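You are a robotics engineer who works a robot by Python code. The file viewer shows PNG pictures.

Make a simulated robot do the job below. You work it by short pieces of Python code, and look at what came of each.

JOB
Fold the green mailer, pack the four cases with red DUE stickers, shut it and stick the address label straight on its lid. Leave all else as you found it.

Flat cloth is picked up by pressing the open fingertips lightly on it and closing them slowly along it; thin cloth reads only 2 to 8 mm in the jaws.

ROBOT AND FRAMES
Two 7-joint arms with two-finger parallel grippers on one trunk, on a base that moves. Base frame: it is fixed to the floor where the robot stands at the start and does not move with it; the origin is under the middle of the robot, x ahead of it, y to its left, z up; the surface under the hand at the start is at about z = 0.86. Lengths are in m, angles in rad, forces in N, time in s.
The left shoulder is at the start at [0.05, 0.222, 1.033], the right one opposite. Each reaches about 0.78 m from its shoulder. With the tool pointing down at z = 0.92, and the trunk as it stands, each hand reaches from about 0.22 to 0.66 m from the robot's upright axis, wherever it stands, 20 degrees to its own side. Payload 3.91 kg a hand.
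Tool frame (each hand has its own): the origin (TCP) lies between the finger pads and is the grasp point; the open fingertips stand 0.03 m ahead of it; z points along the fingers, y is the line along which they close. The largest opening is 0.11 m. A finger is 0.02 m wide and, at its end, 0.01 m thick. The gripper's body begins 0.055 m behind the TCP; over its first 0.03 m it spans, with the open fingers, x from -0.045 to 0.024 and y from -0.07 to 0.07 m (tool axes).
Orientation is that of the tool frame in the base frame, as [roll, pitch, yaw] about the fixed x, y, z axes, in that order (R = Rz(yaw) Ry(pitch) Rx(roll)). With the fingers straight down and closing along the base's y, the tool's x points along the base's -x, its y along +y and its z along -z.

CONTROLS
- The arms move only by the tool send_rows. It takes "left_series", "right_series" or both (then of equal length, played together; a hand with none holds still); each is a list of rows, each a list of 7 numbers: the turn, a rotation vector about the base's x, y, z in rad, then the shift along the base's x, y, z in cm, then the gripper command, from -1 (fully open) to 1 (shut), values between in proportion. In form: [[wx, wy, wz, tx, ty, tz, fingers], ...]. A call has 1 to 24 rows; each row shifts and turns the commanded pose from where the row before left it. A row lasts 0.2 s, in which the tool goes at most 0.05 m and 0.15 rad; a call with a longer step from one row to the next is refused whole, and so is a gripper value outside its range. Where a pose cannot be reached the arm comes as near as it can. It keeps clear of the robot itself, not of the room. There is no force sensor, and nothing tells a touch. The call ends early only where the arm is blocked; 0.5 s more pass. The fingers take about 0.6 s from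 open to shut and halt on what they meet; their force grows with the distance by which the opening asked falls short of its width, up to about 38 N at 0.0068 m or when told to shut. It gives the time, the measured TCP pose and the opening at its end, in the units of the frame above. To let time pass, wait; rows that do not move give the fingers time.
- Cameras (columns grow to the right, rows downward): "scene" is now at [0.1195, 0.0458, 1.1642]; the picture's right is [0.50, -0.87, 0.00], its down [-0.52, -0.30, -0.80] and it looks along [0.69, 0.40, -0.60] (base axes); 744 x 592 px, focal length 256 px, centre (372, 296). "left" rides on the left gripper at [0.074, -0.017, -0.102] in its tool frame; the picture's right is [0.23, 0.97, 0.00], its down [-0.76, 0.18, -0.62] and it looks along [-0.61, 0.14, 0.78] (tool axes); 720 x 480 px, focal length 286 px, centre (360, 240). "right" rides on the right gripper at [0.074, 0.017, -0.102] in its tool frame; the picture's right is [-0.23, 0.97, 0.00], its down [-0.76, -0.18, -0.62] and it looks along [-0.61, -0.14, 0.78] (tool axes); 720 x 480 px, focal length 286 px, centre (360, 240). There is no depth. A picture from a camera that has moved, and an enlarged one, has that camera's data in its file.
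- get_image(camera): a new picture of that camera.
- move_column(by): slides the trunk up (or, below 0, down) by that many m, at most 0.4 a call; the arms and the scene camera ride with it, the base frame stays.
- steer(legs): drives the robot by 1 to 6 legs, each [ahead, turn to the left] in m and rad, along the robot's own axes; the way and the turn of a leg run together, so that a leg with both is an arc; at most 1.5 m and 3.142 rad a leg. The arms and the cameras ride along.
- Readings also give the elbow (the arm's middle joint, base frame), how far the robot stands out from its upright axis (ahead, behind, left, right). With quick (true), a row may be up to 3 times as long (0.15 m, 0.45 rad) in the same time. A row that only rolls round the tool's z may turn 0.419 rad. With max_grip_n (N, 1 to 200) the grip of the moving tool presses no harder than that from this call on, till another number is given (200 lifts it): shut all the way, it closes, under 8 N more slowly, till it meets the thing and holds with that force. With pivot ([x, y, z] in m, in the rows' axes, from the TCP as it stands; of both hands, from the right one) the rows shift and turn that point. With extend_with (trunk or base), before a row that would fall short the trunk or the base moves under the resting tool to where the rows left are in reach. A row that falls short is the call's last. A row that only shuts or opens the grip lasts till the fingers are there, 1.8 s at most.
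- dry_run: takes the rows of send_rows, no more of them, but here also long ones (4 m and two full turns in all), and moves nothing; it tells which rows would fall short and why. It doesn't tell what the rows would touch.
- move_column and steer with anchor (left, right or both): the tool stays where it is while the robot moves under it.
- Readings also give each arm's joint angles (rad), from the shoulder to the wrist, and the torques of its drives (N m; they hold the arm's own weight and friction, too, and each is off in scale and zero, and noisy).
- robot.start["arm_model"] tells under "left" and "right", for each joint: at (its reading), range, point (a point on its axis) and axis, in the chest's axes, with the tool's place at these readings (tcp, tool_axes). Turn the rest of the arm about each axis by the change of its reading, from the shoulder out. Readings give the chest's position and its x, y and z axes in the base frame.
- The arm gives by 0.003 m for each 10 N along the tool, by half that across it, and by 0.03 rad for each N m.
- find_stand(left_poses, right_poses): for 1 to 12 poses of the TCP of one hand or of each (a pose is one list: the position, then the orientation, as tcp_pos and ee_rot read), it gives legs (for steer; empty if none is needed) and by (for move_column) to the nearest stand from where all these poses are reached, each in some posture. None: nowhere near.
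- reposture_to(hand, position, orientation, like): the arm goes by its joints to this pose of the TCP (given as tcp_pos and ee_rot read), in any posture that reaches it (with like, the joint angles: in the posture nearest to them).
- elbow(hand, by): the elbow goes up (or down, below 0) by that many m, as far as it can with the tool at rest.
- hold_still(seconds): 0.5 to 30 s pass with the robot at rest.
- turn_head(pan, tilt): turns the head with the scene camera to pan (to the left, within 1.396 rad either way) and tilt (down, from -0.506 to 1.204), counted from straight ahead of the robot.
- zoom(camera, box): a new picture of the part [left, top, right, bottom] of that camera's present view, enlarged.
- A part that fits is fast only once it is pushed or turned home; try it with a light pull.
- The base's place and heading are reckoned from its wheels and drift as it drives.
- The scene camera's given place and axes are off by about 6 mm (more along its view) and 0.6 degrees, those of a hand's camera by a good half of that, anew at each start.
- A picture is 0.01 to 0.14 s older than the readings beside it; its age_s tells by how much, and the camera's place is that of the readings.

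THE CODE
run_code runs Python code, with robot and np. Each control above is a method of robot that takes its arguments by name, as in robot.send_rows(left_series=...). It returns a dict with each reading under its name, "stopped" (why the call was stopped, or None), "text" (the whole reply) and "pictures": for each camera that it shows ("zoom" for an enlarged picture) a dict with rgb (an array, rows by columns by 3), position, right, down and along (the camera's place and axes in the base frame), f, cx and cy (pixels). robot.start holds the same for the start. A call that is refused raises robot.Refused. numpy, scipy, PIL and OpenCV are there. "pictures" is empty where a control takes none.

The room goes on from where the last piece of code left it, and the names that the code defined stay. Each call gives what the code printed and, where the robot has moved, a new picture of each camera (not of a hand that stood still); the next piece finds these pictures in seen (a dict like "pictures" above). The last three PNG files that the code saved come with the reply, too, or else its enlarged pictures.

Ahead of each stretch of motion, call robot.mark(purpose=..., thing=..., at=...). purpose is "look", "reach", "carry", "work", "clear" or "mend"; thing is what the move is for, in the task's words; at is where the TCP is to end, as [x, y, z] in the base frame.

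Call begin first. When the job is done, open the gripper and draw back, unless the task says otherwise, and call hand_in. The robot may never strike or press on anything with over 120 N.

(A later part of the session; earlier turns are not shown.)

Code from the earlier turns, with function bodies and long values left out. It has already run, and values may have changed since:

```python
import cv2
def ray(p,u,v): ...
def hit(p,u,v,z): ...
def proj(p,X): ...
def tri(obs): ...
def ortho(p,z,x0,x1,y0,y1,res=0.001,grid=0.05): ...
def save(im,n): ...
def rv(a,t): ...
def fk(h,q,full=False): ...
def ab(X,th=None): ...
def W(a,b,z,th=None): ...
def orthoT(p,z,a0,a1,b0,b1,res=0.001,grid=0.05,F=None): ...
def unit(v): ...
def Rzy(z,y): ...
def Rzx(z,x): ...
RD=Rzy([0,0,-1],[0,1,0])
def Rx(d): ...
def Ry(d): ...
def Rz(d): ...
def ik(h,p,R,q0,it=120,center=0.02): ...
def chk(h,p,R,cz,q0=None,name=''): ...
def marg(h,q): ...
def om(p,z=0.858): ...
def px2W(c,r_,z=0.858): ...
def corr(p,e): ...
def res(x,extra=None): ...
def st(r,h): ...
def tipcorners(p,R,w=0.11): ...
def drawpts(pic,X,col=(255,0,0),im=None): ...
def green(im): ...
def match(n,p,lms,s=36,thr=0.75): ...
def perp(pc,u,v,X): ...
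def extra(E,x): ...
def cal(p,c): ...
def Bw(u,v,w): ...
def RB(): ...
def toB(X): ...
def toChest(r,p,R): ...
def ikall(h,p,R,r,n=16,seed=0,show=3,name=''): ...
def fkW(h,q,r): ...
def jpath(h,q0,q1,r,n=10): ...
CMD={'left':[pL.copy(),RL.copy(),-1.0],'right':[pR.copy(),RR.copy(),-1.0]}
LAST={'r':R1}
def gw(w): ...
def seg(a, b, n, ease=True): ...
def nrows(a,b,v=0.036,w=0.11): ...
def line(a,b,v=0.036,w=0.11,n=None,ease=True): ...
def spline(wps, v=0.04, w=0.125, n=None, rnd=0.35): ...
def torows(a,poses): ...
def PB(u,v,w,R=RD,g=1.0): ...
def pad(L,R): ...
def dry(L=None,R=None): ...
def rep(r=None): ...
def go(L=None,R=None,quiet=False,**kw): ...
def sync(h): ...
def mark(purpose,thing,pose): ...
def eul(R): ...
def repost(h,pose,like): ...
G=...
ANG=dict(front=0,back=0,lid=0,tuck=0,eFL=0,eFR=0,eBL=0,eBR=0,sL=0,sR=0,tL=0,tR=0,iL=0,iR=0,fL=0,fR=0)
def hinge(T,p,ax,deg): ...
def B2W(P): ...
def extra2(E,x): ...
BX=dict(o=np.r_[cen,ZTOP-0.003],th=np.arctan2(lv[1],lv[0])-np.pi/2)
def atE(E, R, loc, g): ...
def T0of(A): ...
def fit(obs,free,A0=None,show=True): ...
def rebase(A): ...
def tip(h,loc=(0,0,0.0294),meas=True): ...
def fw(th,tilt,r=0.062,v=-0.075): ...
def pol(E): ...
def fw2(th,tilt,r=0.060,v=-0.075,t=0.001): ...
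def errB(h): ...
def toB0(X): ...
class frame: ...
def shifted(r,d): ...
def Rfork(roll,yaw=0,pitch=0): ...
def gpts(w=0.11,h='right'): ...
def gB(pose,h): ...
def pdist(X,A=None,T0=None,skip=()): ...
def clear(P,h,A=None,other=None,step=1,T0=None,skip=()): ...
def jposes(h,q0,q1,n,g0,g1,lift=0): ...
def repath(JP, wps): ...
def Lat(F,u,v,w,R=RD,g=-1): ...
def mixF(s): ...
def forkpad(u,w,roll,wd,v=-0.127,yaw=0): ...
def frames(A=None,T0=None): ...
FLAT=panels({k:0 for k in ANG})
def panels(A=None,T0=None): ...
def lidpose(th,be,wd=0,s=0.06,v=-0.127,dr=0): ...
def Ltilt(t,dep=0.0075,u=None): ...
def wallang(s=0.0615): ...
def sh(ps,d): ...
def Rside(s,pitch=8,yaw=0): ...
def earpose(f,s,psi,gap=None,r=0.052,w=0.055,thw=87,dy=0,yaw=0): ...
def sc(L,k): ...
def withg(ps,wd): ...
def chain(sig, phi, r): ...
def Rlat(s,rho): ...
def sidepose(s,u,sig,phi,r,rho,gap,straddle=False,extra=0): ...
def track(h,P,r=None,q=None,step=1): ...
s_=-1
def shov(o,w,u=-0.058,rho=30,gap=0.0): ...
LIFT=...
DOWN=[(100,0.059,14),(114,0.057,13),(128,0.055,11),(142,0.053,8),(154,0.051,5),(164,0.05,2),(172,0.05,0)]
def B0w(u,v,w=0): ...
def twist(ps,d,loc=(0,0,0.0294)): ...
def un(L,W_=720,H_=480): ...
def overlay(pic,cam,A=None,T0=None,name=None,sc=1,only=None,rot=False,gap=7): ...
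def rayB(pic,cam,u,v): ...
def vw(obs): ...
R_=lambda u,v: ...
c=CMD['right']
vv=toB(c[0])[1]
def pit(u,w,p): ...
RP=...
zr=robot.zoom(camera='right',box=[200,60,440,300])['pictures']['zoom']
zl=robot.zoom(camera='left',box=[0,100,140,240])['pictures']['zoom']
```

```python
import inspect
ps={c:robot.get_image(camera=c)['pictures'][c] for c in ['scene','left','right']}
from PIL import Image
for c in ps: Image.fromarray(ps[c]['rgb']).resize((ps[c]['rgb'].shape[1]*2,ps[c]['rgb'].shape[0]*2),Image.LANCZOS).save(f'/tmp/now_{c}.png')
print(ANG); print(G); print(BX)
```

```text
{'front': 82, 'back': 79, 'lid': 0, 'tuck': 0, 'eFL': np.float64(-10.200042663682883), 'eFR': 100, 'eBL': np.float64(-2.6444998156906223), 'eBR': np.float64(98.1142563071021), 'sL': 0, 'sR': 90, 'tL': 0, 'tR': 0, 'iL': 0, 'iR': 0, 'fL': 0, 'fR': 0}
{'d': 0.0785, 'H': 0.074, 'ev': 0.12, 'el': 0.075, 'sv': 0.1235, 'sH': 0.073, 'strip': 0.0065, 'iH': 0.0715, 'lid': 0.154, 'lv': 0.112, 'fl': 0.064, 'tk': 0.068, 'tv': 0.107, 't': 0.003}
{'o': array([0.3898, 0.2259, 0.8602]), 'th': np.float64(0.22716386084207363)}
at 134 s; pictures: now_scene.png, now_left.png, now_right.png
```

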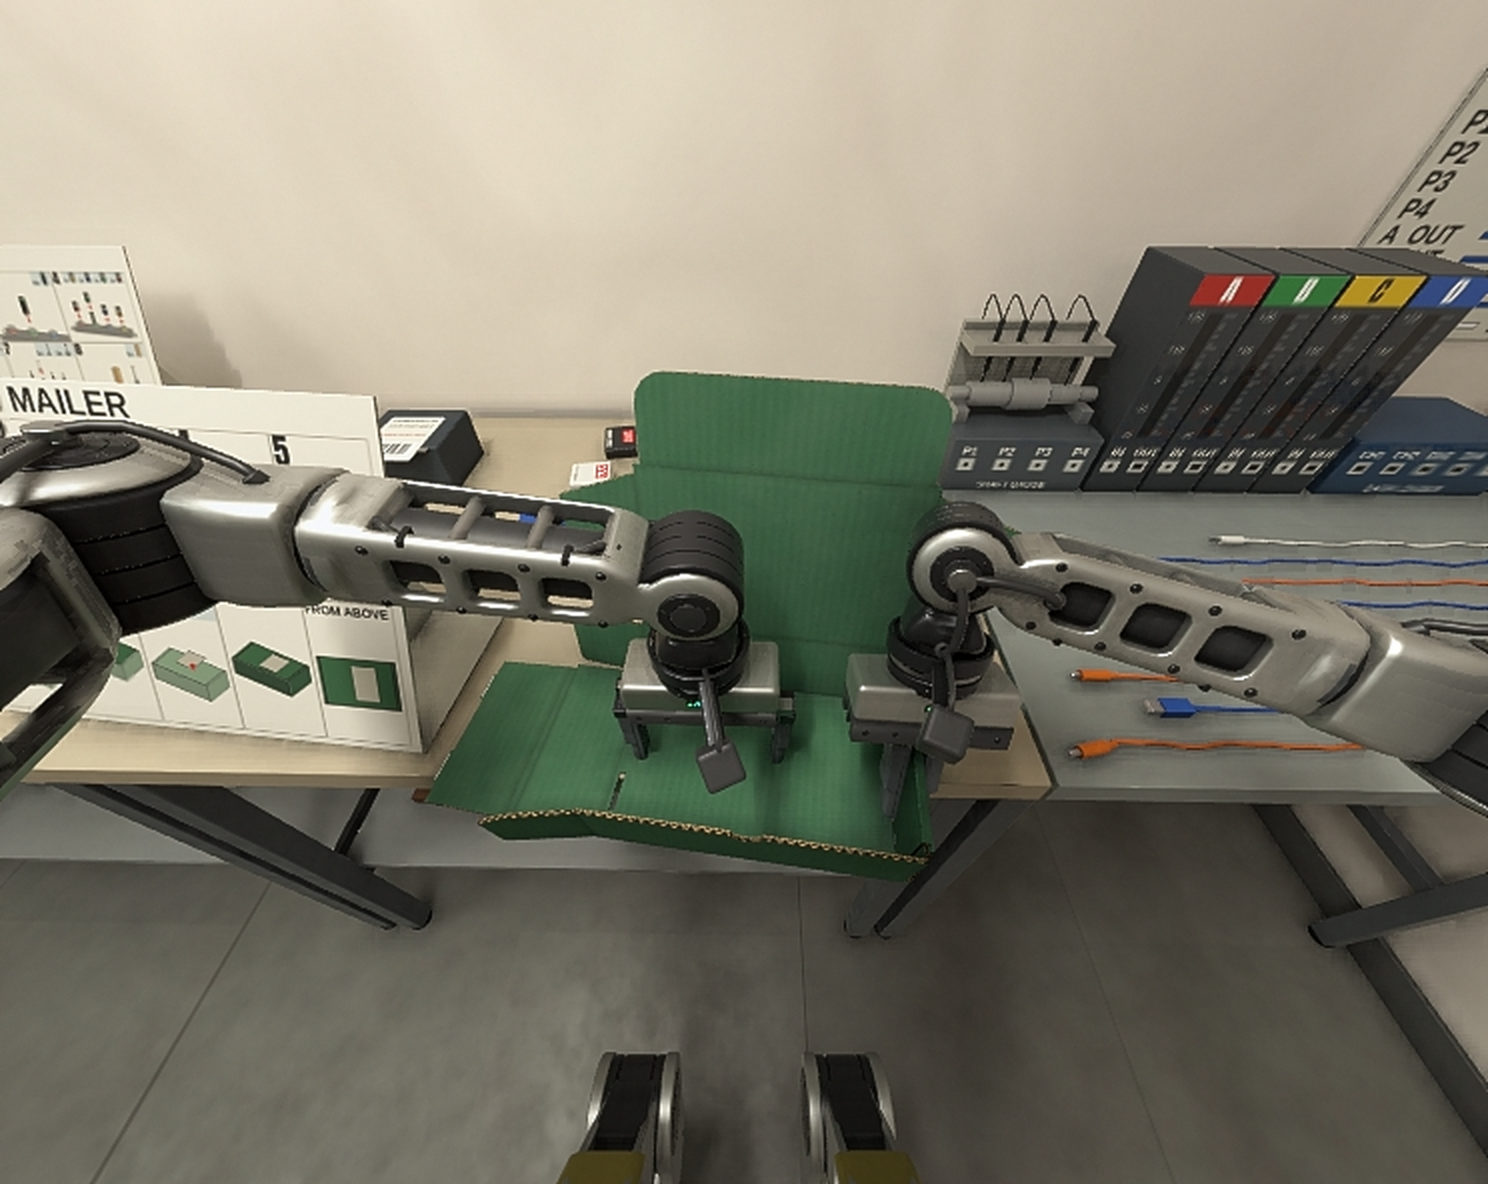

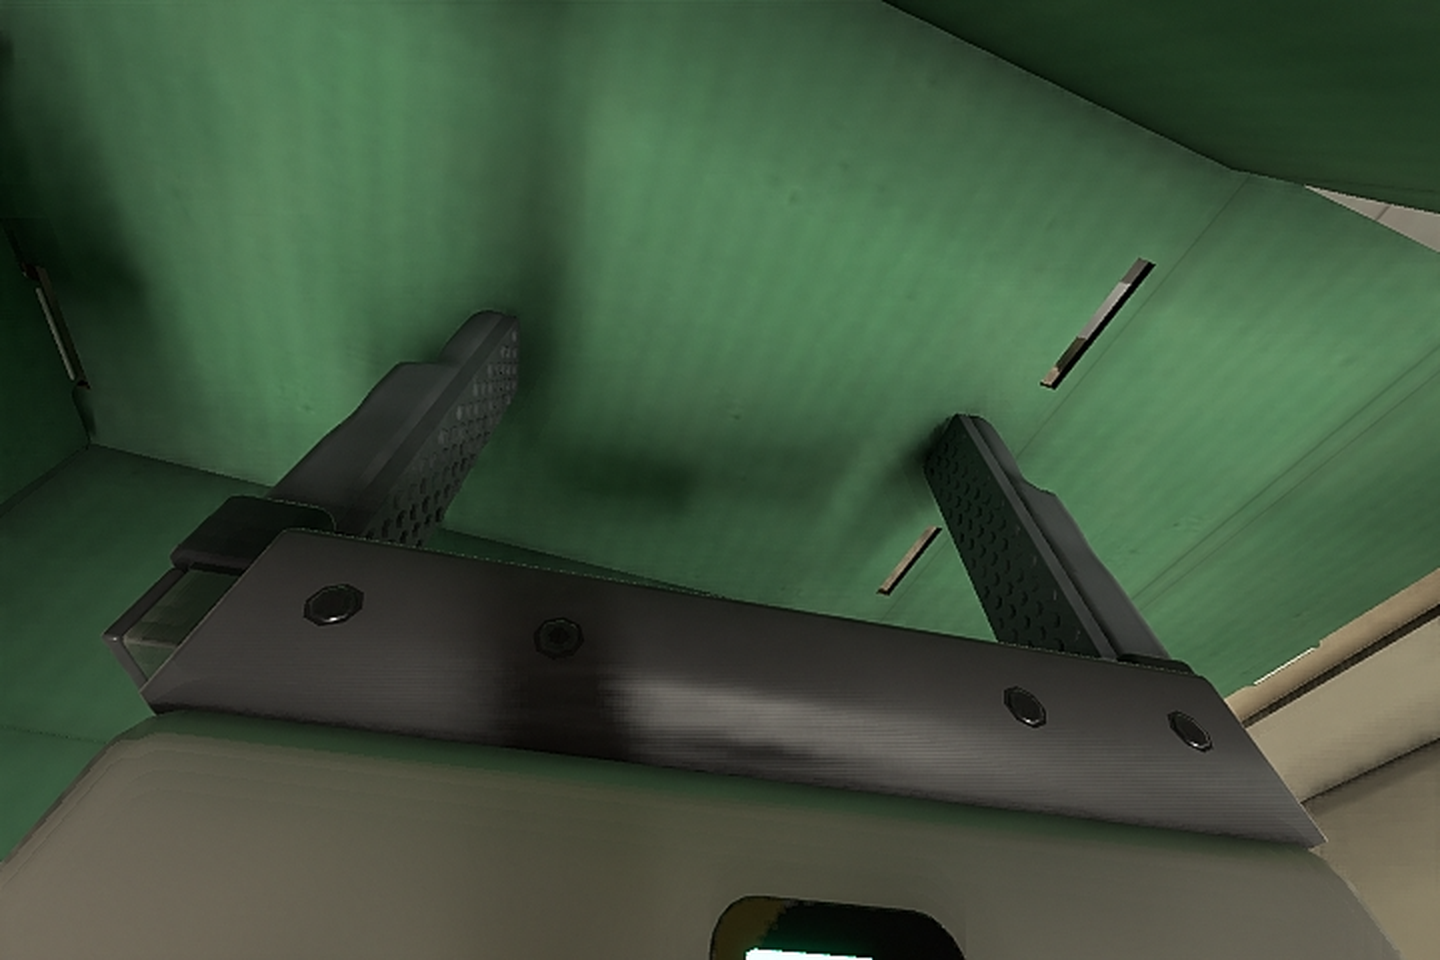

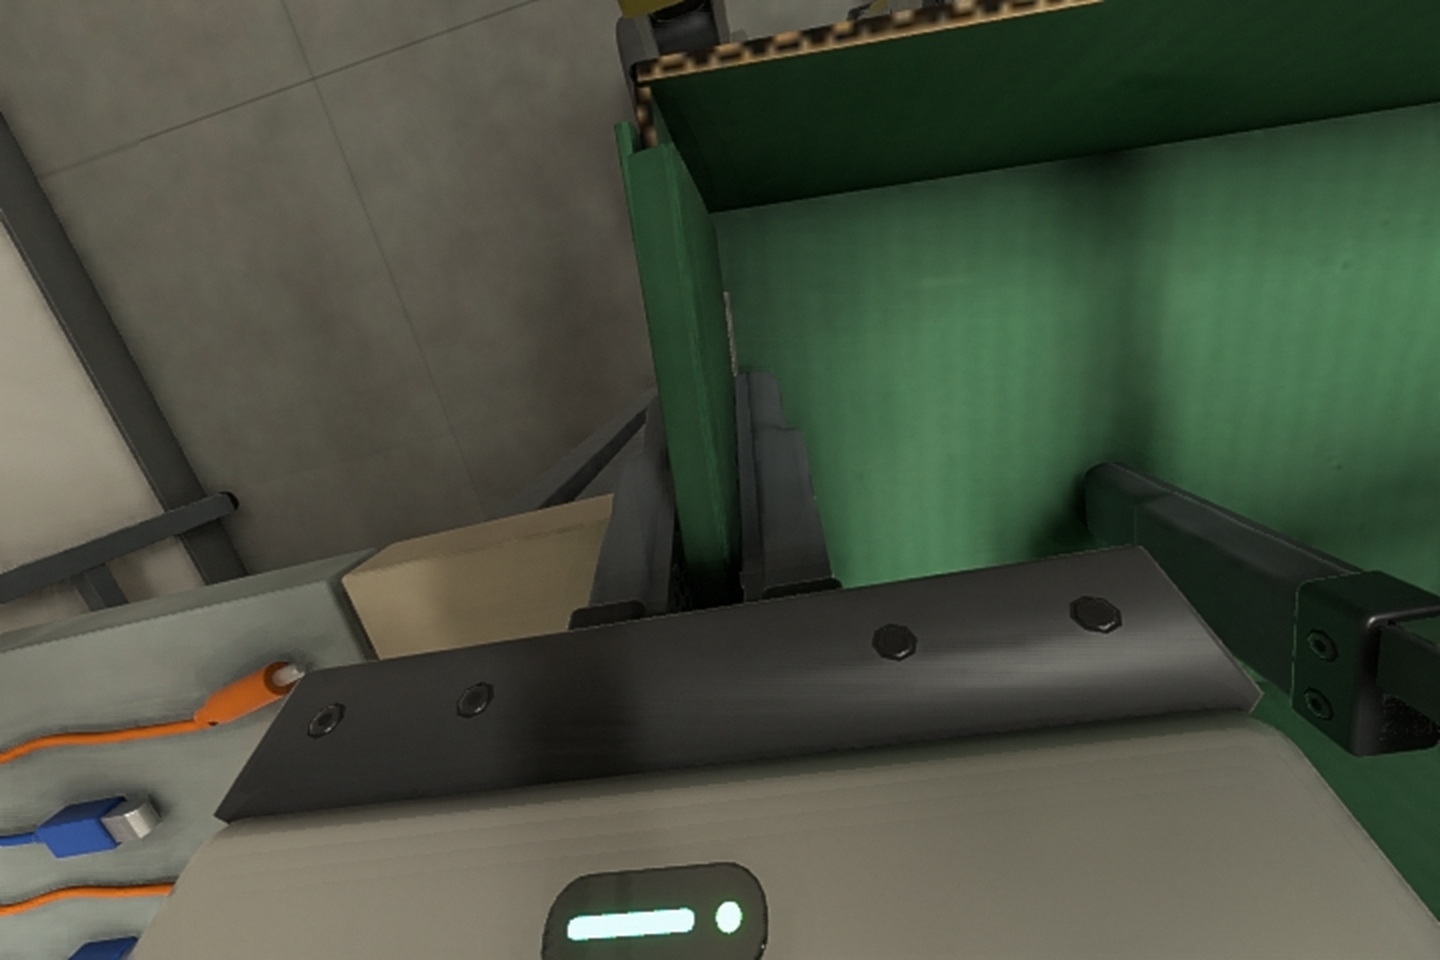

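```python
print(FLAT)
z1=robot.zoom(camera='left',box=[0,100,120,230])['pictures']['zoom']; Image.fromarray(z1['rgb']).save('/tmp/z1.png')
z2=robot.zoom(camera='right',box=[290,20,450,200])['pictures']['zoom']; Image.fromarray(z2['rgb']).save('/tmp/z2.png')
```

```text
{'base': array([[-0.0785, -0.1235,  0.003 ],
       [ 0.0785, -0.1235,  0.003 ],
       [ 0.0785,  0.1235,  0.003 ],
       [-0.0785,  0.1235,  0.003 ]]), 'front': array([[-0.0785, -0.12  ,  0.003 ],
       [-0.1525, -0.12  ,  0.003 ],
       [-0.1525,  0.12  ,  0.003 ],
       [-0.0785,  0.12  ,  0.003 ]]), 'back': array([[ 0.0785, -0.12  ,  0.003 ],
       [ 0.1525, -0.12  ,  0.003 ],
       [ 0.1525,  0.12  ,  0.003 ],
       [ 0.0785,  0.12  ,  0.003 ]]), 'lid': array([[ 0.1525, -0.112 ,  0.003 ],
       [ 0.3065, -0.112 ,  0.003 ],
       [ 0.3065,  0.112 ,  0.003 ],
       [ 0.1525,  0.112 ,  0.003 ]]), 'tuck': array([[ 0.3065, -0.107 ,  0.003 ],
       [ 0.3545, -0.107 ,  0.003 ],
       [ 0.3685, -0.101 ,  0.003 ],
       [ 0.3745, -0.087 ,  0.003 ],
       [ 0.3745,  0.087 ,  0.003 ],
       [ 0.3685,  0.101 ,  0.003 ],
       [ 0.3545,  0.107 ,  0.003 ],
       [ 0.3065,  0.107 ,  0.003 ]]), 'eFL': array([[-0.0815,  0.12  ,  0.003 ],
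       [-0.0815,  0.195 ,  0.003 ],
       [-0.135 ,  0.195 ,  0.003 ],
       [-0.147 ,  0.17  ,  0.003 ],
       [-0.15  ,  0.12  ,  0.003 ]]), 'eBL': array([[0.0815, 0.12  , 0.003 ],
       [0.0815, 0.195 , 0.003 ],
       [0.135 , 0.195 , 0.003 ],
       [0.147 , 0.17  , 0.003 ],
       [0.15  , 0.12  , 0.003 ]]), 'sL': array([[-0.08  ,  0.1235,  0.003 ],
       [-0.08  ,  0.1965,  0.003 ],
       [ 0.08  ,  0.1965,  0.003 ],
       [ 0.08  ,  0.1235,  0.003 ]]), 'tL': array([[-0.076 ,  0.1965,  0.003 ],
       [-0.076 ,  0.203 ,  0.003 ],
       [ 0.076 ,  0.203 ,  0.003 ],
       [ 0.076 ,  0.1965,  0.003 ]]), 'iL': array([[-0.076 ,  0.203 ,  0.003 ],
       [-0.0735,  0.2745,  0.003 ],
       [ 0.0735,  0.2745,  0.003 ],
       [ 0.076 ,  0.203 ,  0.003 ]]), 'fL': array([[0.154, 0.112, 0.003],
       [0.158, 0.125, 0.003],
       [0.17 , 0.14 , 0.003],
       [0.193, 0.16 , 0.003],
       [0.22 , 0.176, 0.003],
       [0.279, 0.176, 0.003],
       [0.3  , 0.112, 0.003]]), 'slotL0': array([[-0.026 ,  0.1145,  0.003 ],
       [-0.058 ,  0.1145,  0.003 ],
       [-0.058 ,  0.1195,  0.003 ],
       [-0.026 ,  0.1195,  0.003 ]]), 'slotL1': array([[0.026 , 0.1145, 0.003 ],
       [0.058 , 0.1145, 0.003 ],
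       [0.058 , 0.1195, 0.003 ],
       [0.026 , 0.1195, 0.003 ]]), 'eFR': array([[-0.0815, -0.12  ,  0.003 ],
       [-0.0815, -0.195 ,  0.003 ],
       [-0.135 , -0.195 ,  0.003 ],
       [-0.147 , -0.17  ,  0.003 ],
       [-0.15  , -0.12  ,  0.003 ]]), 'eBR': array([[ 0.0815, -0.12  ,  0.003 ],
       [ 0.0815, -0.195 ,  0.003 ],
       [ 0.135 , -0.195 ,  0.003 ],
       [ 0.147 , -0.17  ,  0.003 ],
       [ 0.15  , -0.12  ,  0.003 ]]), 'sR': array([[-0.08  , -0.1235,  0.003 ],
       [-0.08  , -0.1965,  0.003 ],
       [ 0.08  , -0.1965,  0.003 ],
       [ 0.08  , -0.1235,  0.003 ]]), 'tR': array([[-0.076 , -0.1965,  0.003 ],
       [-0.076 , -0.203 ,  0.003 ],
       [ 0.076 , -0.203 ,  0.003 ],
       [ 0.076 , -0.1965,  0.003 ]]), 'iR': array([[-0.076 , -0.203 ,  0.003 ],
       [-0.0735, -0.2745,  0.003 ],
       [ 0.0735, -0.2745,  0.003 ],
       [ 0.076 , -0.203 ,  0.003 ]]), 'fR': array([[ 0.154, -0.112,  0.003],
       [ 0.158, -0.125,  0.003],
       [ 0.17 , -0.14 ,  0.003],
       [ 0.193, -0.16 ,  0.003],
       [ 0.22 , -0.176,  0.003],
       [ 0.279, -0.176,  0.003],
       [ 0.3  , -0.112,  0.003]]), 'slotR0': array([[-0.026 , -0.1145,  0.003 ],
       [-0.058 , -0.1145,  0.003 ],
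       [-0.058 , -0.1195,  0.003 ],
       [-0.026 , -0.1195,  0.003 ]]), 'slotR1': array([[ 0.026 , -0.1145,  0.003 ],
       [ 0.058 , -0.1145,  0.003 ],
       [ 0.058 , -0.1195,  0.003 ],
       [ 0.026 , -0.1195,  0.003 ]])}
at 134 s; pictures: z1.png, z2.png
```

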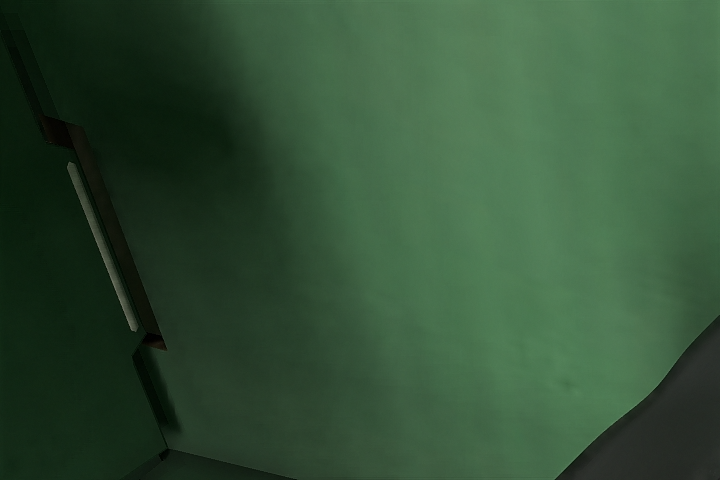

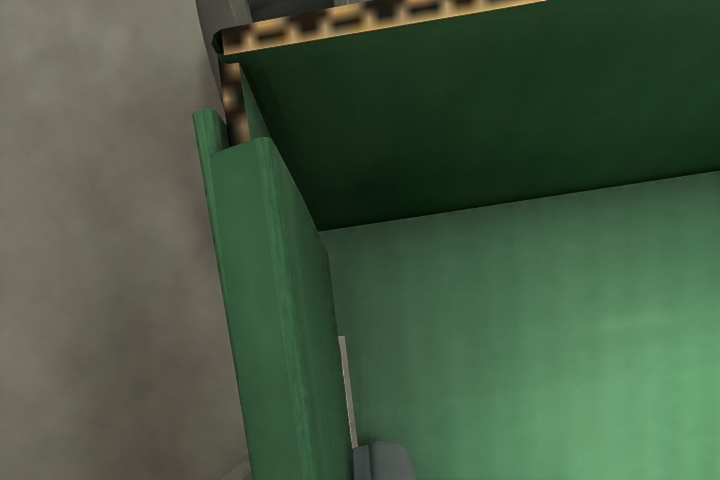

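```python
obs=[(ps['left'],'left',sc([('base',(-0.058,0.1145),(1143,258)),('base',(-0.058,0.1195),(1156,264)),('base',(-0.026,0.1145),(1040,384)),('base',(-0.026,0.1195),(1054,388)),
 ('base',(0.026,0.1145),(934,527)),('base',(0.026,0.1195),(942,529)),('base',(0.058,0.1145),(878,592)),('base',(0.058,0.1195),(887,594))],2)),
 (z1,'left',[('base',(0.026,-0.1145),(85,126)),('base',(0.058,-0.1145),(167,350))]),
 (z2,'right',[('base',(-0.058,-0.1145),(344,336))])]
A=fit(obs,['du','dv','yaw'])
A2=fit(obs,['du','dv','yaw','dw','pitch','roll'])
A=dict(A,tR=90,iR=90,eFR=90,eBR=90,front=86,back=86)
overlay(ps['scene'],'scene',A,T0of(A),'/tmp/o1.png',sc=2)
overlay(z1,'left',A,T0of(A),'/tmp/o2.png',sc=1.5)
overlay(z2,'right',A,T0of(A),'/tmp/o3.png',sc=1.5)
```

```text
{'du': -11.4, 'dv': 3.8, 'yaw': -5.6} res mm [1.8 0.8 0.7 0.6 2.  0.1 0.7 0.9 1.  1.  0.6]
{'du': -11.5, 'dv': 3.5, 'yaw': -5.5, 'dw': 1.0, 'pitch': -0.3, 'roll': 0.0} res mm [1.1 0.5 0.6 1.  1.7 0.4 0.4 1.1 0.6 0.3 0.4]
at 134 s; pictures: o1.png, o2.png, o3.png
```

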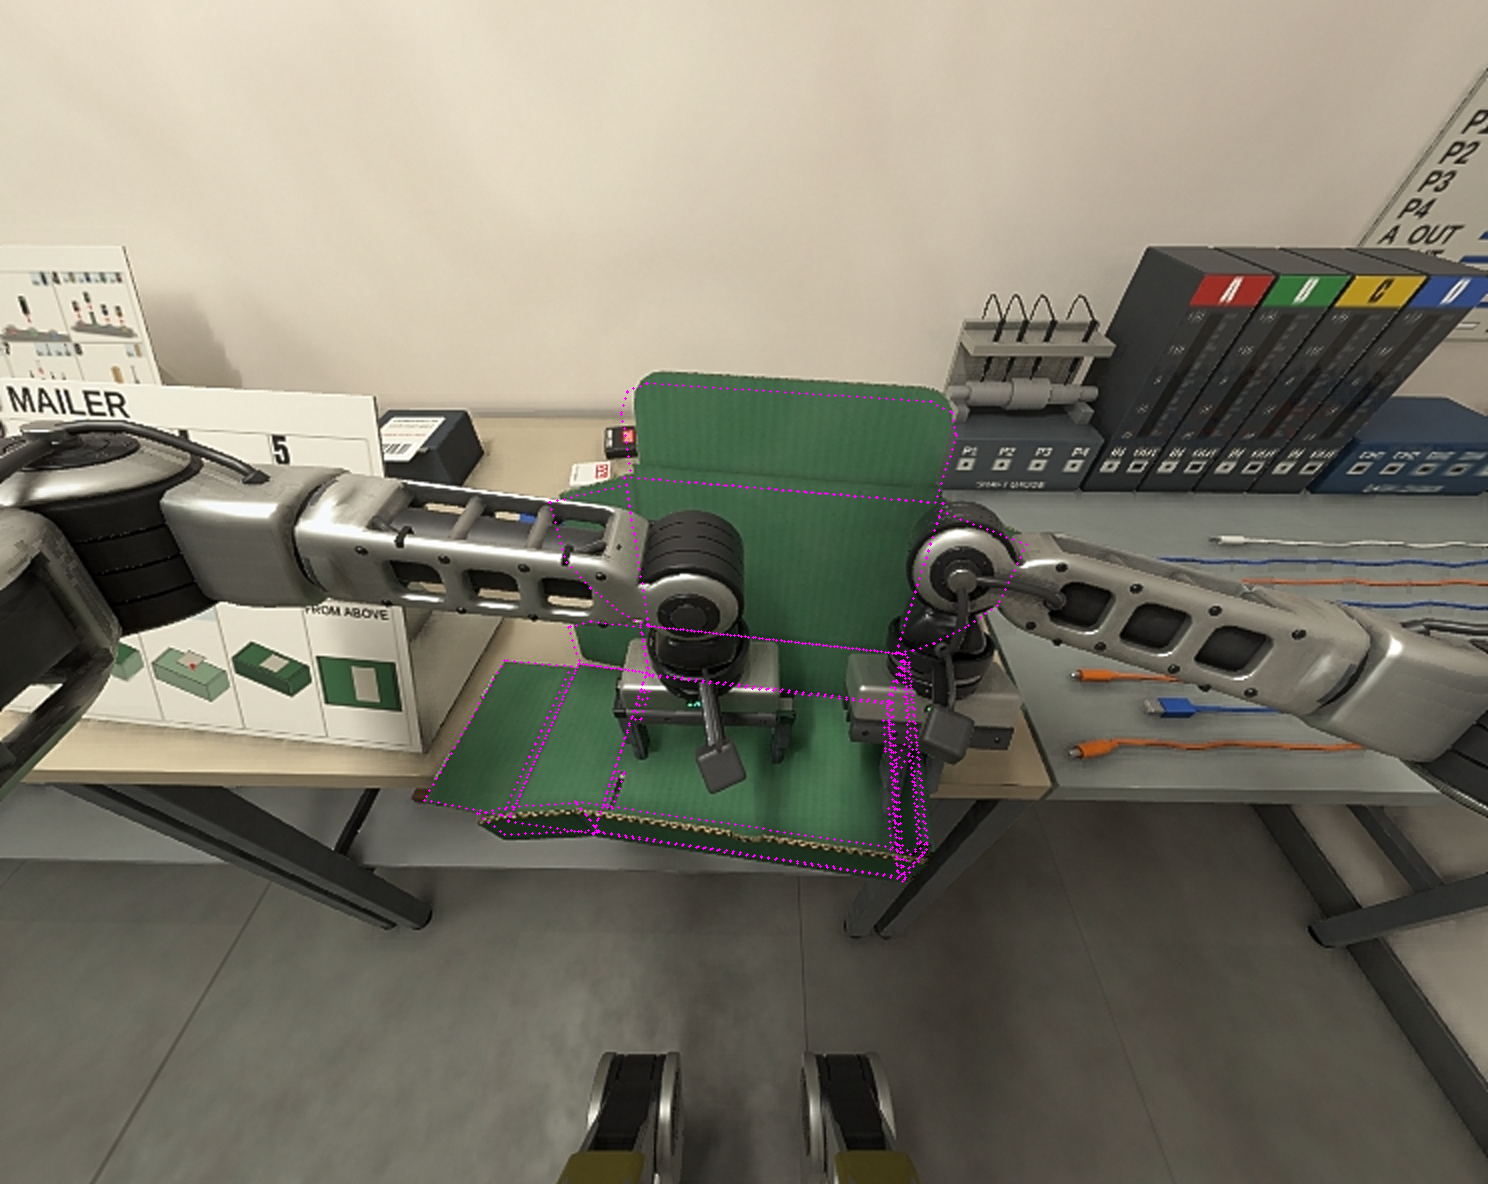

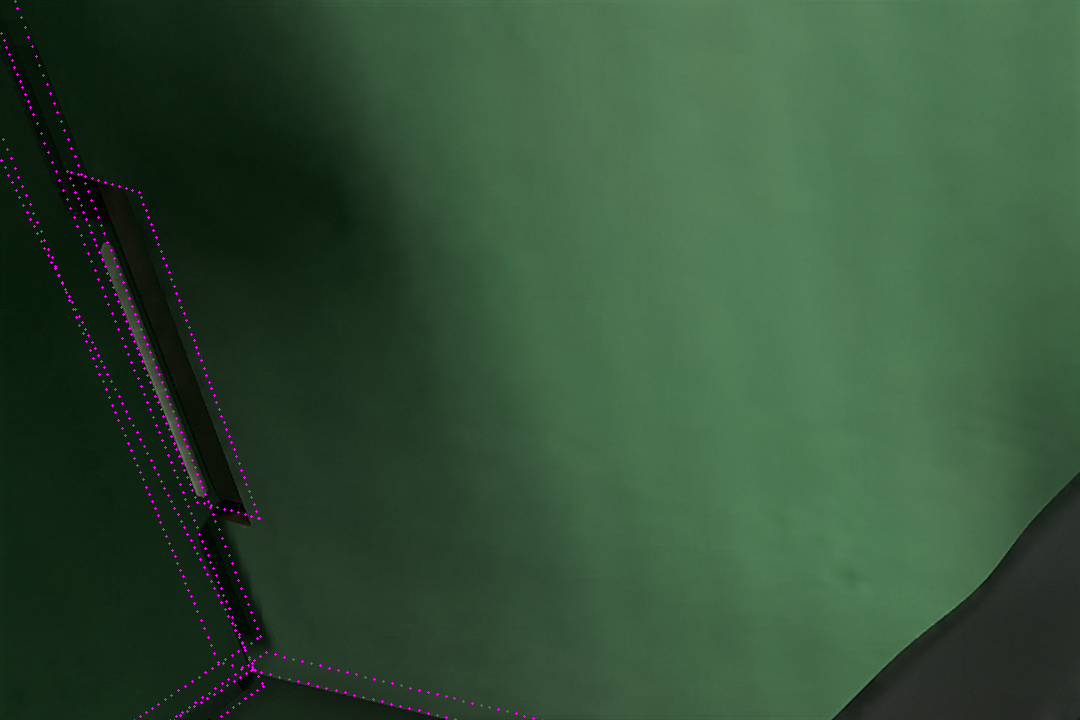

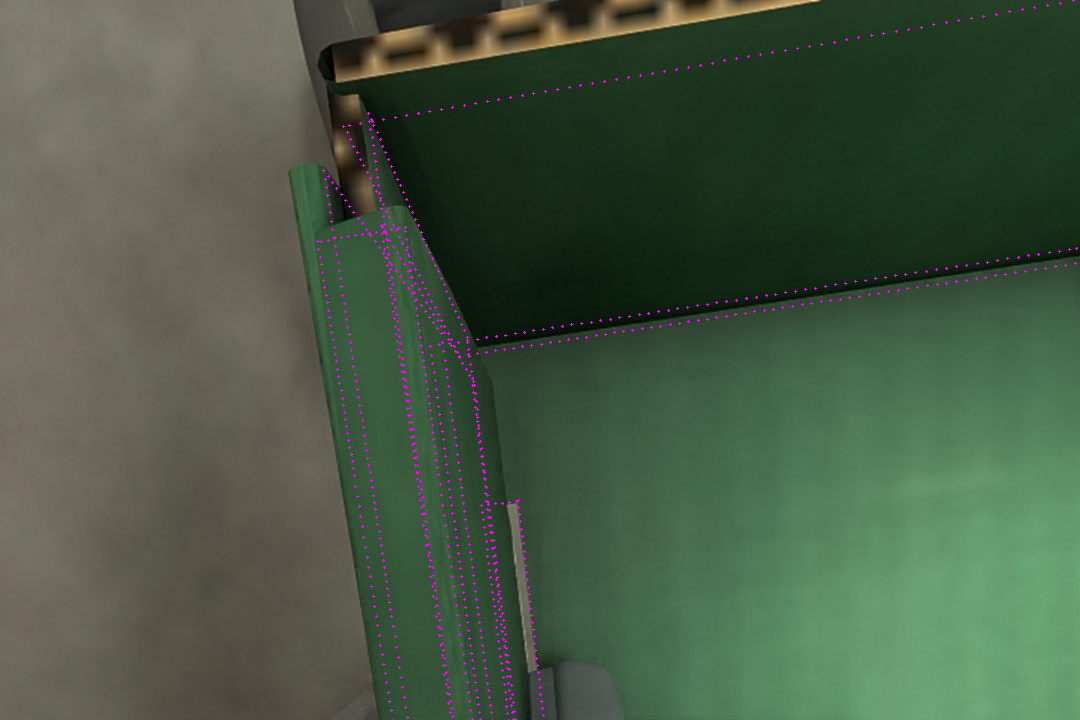

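```python
rebase(dict(A,front=82,back=84))
print(BX); rep()
z3=robot.zoom(camera='right',box=[295,50,375,110])['pictures']['zoom']
im=np.clip((z3['rgb']/255.)**0.7*255,0,255).astype(np.uint8); save(cv2.resize(im,None,fx=1.5,fy=1.5),'/tmp/z3.png')
z4=robot.zoom(camera='left',box=[0,125,90,225])['pictures']['zoom']
im=np.clip((z4['rgb']/255.)**0.5*300,0,255).astype(np.uint8); save(cv2.resize(im,None,fx=1.5,fy=1.5),'/tmp/z4.png')
z5=robot.zoom(camera='scene',box=[400,280,540,450])['pictures']['zoom']
im=np.clip((z5['rgb']/255.)**0.7*255,0,255).astype(np.uint8); save(cv2.resize(im,None,fx=1.5,fy=1.5),'/tmp/z5.png')
def atu(pic,cam,px,u):
    o,d=rayB(pic,cam,*px); return o+d*(u-o[0])/d[0]
for px,u in [((193,113),-0.08),((216,111),-0.08),((211,155),-0.076),((257,139),-0.076),((272,139),-0.076),((329,255),-0.0735)]: print(px,np.round(atu(z2,'right',px,u),4))
print(rayB(z2,'right',300,200))
```

```text
{'o': array([0.3778, 0.2271, 0.8602]), 'th': np.float64(0.12892640282555445)}
l B [0.0044 0.0434 0.0327] err mm [-1.9 -2.   7.5] rot [ 0.001  0.001 -0.008] w 0.11 q [ 1.41  0.37 -1.74  1.9   1.36 -1.41  1.53] tq [7.23, 0.71, 4.29, -1.42, -0.87, 0.0, 0.15]
r B [-0.0161 -0.1221  0.0394] err mm [2.5 2.1 6.4] rot [ 0.018 -0.01  -0.012] w 0.0112 q [ 1.02  0.71 -1.3   1.99 -1.62  1.73 -1.84] tq [7.67, 0.85, 1.17, 1.13, -0.18, 0.52, -0.24]
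(193, 113) [-0.08   -0.1241  0.0758]
(216, 111) [-0.08   -0.1218  0.0752]
(211, 155) [-0.076  -0.123   0.0753]
(257, 139) [-0.076  -0.1175  0.0784]
(272, 139) [-0.076  -0.1161  0.0775]
(329, 255) [-0.0735 -0.1161 -0.0016]
(array([-0.0541, -0.1068,  0.1654]), array([-0.1776, -0.0804, -0.9808]))
at 134 s; pictures: z3.png, z4.png, z5.png
```

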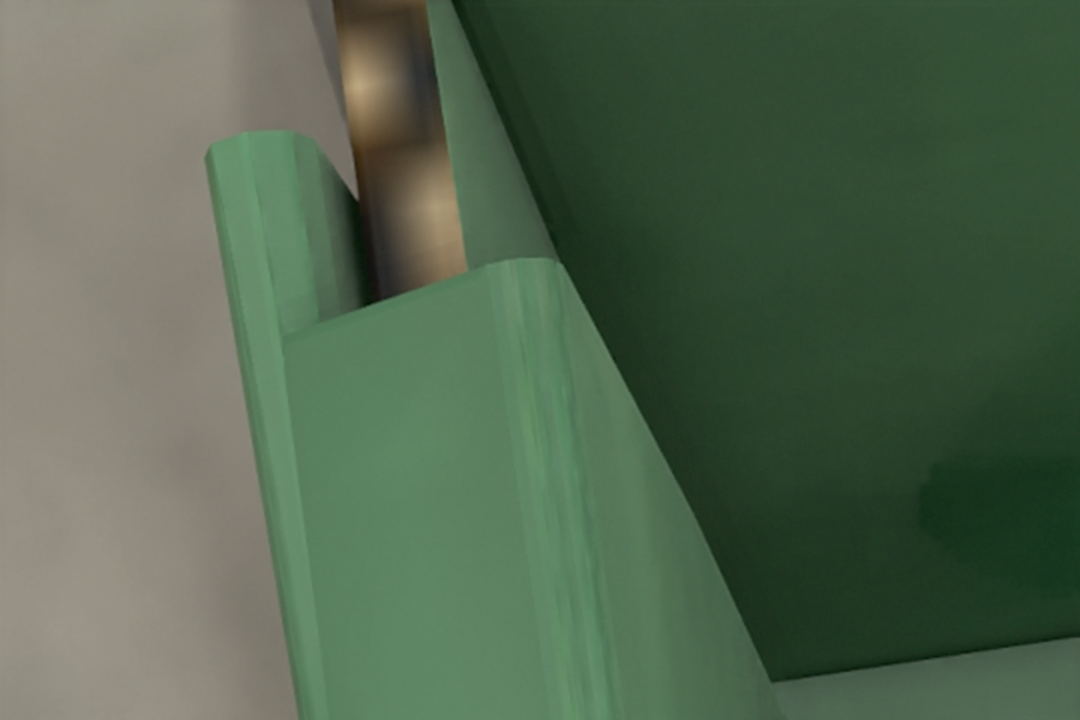

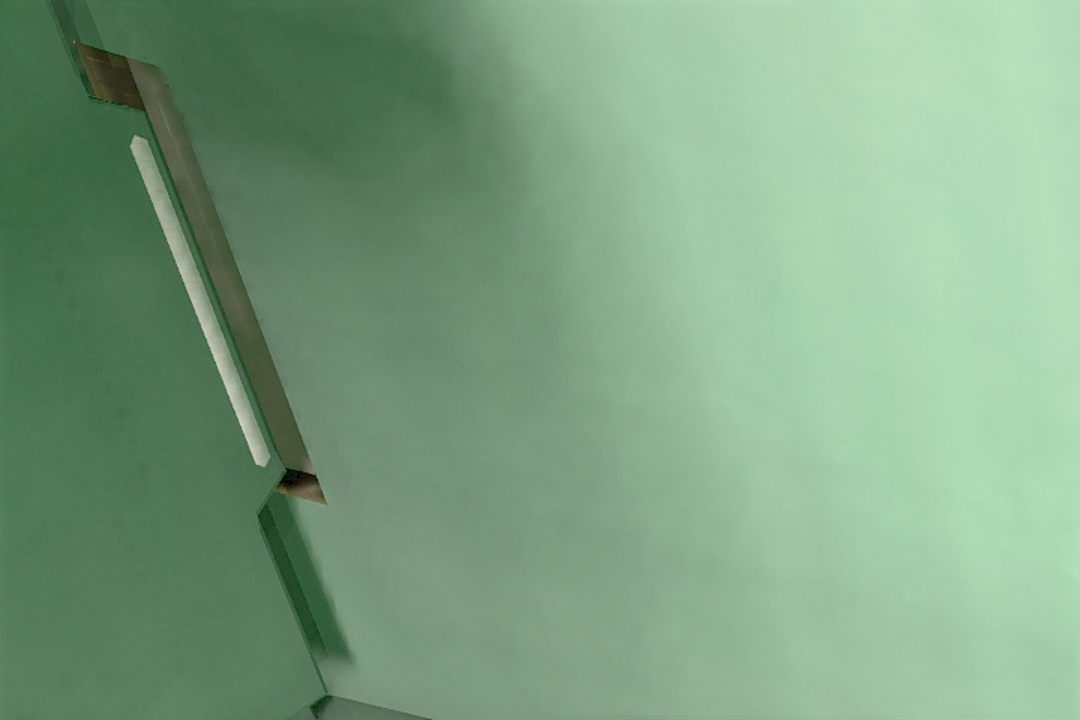

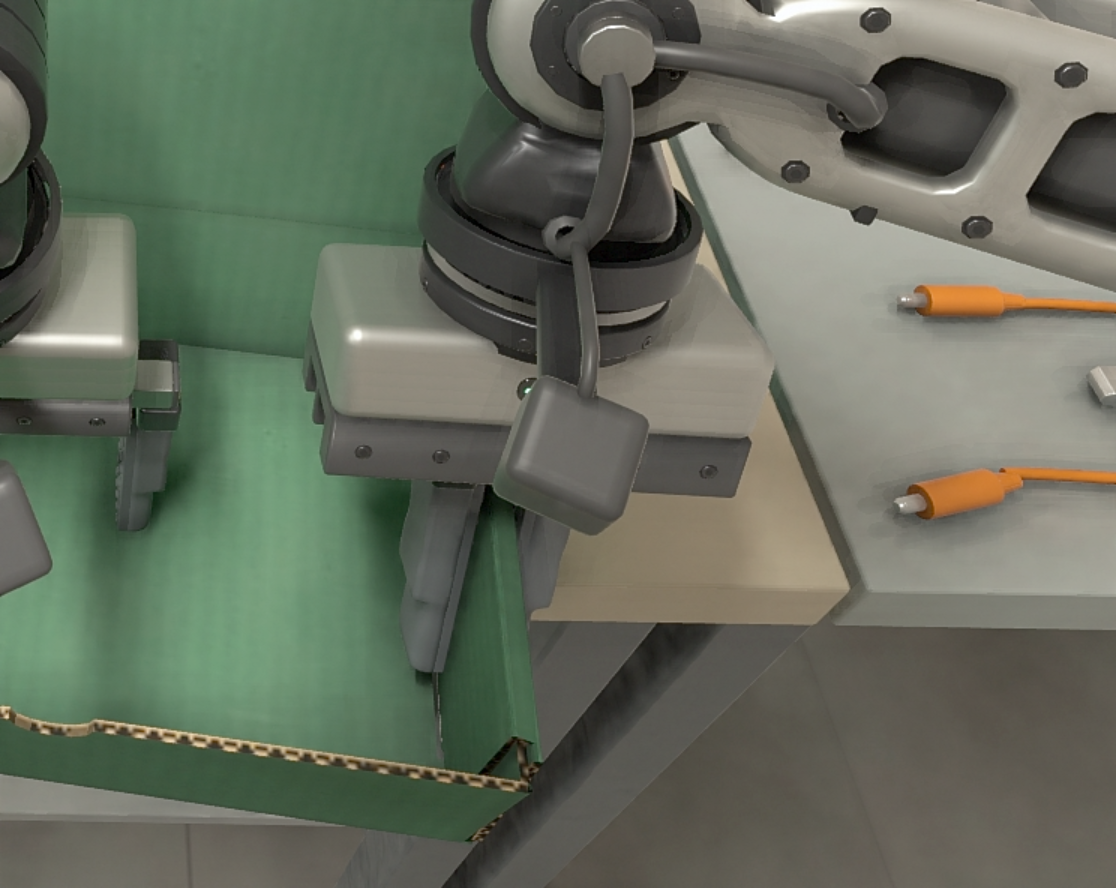

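```python
pc=cal(ps['scene'],'scene')
h2=lambda x,y,z=0.86: hit(pc,(x+.5)/2-.5,(y+.5)/2-.5,z)
for n,px,z in [('board foot R',(420,752),0.862),('board foot mid',(100,726),0.862),('board foot back R',(504,618),0.862),('table FR',(1052,786),0.86),('table F 940',(940,786),0.86),('table F 420',(420,778),0.86),('table F 50',(50,772),0.86),('plug1 tip',(1070,752),0.865),('plug2 tip',(1143,708),0.865),('plug3 tip',(1072,677),0.865),('table R back',(1000,660),0.86)]:
    X=h2(*px,z); print(n,np.round(ab(X),3),np.round(toB(X),3))
o=pc['position']; d=ray(pc,188.75,198.25)
for z in(1.10,1.12,1.13,1.14): print(z,np.round(ab(o+d*(z-o[2])/d[2]),3))
print(ab(BX['o']),LIFT,DOWN,s_)
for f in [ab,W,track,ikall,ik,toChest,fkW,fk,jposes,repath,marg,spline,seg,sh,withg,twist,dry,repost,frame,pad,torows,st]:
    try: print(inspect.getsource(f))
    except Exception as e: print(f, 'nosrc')
print(LAST['r']['text'])
```

```text
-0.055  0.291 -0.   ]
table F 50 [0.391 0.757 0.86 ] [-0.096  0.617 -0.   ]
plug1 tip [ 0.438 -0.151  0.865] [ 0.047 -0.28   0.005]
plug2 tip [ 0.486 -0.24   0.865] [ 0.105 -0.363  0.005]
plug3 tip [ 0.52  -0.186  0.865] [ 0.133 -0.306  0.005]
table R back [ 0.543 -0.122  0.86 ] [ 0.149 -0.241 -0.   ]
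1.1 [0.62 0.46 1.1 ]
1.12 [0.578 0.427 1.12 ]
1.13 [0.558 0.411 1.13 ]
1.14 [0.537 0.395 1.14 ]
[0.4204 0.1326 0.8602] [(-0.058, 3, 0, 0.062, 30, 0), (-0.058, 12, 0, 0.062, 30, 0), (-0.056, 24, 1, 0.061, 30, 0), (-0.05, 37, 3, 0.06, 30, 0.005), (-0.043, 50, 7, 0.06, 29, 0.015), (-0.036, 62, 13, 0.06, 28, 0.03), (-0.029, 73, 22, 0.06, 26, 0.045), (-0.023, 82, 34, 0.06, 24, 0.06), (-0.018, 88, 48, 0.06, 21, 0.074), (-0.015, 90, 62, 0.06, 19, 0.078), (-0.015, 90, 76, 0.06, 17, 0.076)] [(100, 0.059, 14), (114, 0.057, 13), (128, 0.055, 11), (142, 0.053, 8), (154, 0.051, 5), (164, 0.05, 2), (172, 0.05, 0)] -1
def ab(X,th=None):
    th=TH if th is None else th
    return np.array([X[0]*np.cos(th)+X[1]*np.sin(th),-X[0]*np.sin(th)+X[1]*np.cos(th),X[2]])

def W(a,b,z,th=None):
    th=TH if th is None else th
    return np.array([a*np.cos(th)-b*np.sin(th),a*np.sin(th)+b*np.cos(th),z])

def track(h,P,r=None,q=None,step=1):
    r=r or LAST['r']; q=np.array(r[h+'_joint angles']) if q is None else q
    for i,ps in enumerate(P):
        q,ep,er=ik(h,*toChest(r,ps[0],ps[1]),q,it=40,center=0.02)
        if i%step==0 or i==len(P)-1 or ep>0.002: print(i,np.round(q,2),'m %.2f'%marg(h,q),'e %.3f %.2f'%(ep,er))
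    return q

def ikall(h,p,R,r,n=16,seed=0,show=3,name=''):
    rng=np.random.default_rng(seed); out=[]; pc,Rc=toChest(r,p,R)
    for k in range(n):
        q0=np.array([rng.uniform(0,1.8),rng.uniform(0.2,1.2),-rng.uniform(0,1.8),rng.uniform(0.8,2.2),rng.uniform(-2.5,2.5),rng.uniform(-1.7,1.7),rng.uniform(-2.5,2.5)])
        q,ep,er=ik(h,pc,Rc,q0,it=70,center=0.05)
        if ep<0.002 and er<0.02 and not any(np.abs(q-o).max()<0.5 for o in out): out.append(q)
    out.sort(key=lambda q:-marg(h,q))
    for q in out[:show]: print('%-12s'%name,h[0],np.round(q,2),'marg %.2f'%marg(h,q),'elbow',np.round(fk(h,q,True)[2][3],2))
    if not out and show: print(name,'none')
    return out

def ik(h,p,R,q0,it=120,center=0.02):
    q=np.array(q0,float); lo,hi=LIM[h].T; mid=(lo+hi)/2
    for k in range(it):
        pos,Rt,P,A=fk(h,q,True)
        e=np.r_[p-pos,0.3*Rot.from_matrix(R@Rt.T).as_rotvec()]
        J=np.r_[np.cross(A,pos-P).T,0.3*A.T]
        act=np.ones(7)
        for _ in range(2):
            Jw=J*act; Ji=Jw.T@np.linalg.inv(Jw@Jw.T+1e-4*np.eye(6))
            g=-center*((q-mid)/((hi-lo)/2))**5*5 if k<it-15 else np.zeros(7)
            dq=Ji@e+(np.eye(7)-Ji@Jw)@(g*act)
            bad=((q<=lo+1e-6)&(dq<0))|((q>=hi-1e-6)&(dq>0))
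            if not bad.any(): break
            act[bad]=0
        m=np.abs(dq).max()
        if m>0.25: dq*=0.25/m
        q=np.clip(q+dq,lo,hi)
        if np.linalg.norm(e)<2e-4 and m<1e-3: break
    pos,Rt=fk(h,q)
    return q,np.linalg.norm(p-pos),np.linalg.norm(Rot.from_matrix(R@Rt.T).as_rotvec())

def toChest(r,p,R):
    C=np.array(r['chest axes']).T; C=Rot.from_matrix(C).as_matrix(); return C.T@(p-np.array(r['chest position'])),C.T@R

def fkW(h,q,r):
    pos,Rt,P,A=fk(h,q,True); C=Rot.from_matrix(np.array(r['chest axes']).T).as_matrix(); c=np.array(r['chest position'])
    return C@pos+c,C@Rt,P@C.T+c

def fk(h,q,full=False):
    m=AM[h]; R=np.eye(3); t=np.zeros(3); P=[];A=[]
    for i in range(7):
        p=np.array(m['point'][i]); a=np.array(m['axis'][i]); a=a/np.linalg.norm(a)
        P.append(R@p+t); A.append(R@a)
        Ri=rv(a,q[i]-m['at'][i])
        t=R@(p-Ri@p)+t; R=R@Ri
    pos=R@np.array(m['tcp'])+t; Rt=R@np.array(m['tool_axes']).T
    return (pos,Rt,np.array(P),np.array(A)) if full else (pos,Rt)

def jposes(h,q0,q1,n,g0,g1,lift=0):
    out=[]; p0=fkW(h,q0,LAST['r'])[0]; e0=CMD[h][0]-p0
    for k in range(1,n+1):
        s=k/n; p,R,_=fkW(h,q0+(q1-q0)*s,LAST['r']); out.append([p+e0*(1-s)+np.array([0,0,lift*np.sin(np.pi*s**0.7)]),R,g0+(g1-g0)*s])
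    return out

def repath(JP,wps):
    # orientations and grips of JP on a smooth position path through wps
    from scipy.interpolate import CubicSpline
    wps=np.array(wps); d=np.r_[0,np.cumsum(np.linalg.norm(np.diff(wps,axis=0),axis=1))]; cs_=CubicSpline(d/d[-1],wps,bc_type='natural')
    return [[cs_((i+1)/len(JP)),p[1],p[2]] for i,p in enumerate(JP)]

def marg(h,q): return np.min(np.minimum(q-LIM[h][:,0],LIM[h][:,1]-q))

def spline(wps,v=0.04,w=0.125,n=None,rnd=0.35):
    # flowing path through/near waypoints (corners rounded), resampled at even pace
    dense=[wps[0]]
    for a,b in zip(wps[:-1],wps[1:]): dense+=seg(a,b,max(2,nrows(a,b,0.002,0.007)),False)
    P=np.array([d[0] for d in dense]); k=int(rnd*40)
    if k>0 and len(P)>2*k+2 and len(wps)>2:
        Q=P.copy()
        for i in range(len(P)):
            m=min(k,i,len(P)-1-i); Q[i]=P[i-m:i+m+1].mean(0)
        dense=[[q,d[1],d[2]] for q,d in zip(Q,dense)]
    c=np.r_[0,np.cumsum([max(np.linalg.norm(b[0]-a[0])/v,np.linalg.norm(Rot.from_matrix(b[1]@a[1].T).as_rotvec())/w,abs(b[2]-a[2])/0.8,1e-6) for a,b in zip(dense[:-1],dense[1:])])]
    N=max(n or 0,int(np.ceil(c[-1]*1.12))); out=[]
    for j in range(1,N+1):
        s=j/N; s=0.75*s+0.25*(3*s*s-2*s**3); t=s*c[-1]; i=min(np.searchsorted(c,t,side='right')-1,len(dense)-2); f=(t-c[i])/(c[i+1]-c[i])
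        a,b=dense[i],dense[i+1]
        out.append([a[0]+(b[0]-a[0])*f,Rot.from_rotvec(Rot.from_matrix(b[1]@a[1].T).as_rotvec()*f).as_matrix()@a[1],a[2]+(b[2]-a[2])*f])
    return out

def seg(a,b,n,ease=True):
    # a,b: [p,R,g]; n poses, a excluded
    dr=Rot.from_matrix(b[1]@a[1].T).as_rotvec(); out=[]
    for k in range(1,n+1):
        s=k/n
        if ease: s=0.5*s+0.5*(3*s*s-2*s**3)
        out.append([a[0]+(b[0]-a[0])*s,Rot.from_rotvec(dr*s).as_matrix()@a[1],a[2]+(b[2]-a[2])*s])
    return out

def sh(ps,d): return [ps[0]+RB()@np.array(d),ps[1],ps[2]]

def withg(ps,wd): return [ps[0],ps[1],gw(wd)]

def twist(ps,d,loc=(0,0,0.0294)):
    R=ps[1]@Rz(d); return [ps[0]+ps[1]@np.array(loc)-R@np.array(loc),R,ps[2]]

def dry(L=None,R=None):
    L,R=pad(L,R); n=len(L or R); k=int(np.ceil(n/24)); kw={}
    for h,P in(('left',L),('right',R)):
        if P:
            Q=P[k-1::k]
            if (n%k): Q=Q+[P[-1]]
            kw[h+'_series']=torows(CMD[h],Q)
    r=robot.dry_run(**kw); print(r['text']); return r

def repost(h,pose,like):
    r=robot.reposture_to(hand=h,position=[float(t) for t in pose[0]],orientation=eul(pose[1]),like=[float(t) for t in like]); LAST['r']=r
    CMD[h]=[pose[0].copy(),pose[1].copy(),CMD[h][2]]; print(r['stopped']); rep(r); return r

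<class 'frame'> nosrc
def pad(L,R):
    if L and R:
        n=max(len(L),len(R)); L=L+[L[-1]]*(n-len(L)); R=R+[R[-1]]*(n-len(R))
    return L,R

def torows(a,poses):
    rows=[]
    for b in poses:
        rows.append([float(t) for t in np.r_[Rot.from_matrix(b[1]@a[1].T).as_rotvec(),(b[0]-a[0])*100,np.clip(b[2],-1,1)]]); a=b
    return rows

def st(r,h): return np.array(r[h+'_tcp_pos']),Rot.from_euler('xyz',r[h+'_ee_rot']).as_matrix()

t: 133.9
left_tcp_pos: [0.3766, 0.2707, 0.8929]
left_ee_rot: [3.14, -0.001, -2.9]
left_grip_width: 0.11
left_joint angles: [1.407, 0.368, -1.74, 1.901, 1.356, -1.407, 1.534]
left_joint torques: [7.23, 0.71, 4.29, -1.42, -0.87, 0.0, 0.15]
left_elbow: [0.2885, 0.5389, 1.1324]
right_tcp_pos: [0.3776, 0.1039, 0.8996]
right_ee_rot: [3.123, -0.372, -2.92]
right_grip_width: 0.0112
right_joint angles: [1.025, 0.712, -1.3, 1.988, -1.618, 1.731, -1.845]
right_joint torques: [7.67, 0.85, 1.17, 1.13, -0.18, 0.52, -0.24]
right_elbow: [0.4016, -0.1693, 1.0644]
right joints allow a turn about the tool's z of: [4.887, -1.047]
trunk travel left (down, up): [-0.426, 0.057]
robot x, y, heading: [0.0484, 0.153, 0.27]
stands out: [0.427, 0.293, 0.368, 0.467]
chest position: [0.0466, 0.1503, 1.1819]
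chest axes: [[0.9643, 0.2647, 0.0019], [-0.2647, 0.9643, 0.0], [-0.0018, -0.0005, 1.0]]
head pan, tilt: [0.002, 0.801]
at 134 s; pictures: none, as the robot has not moved
```

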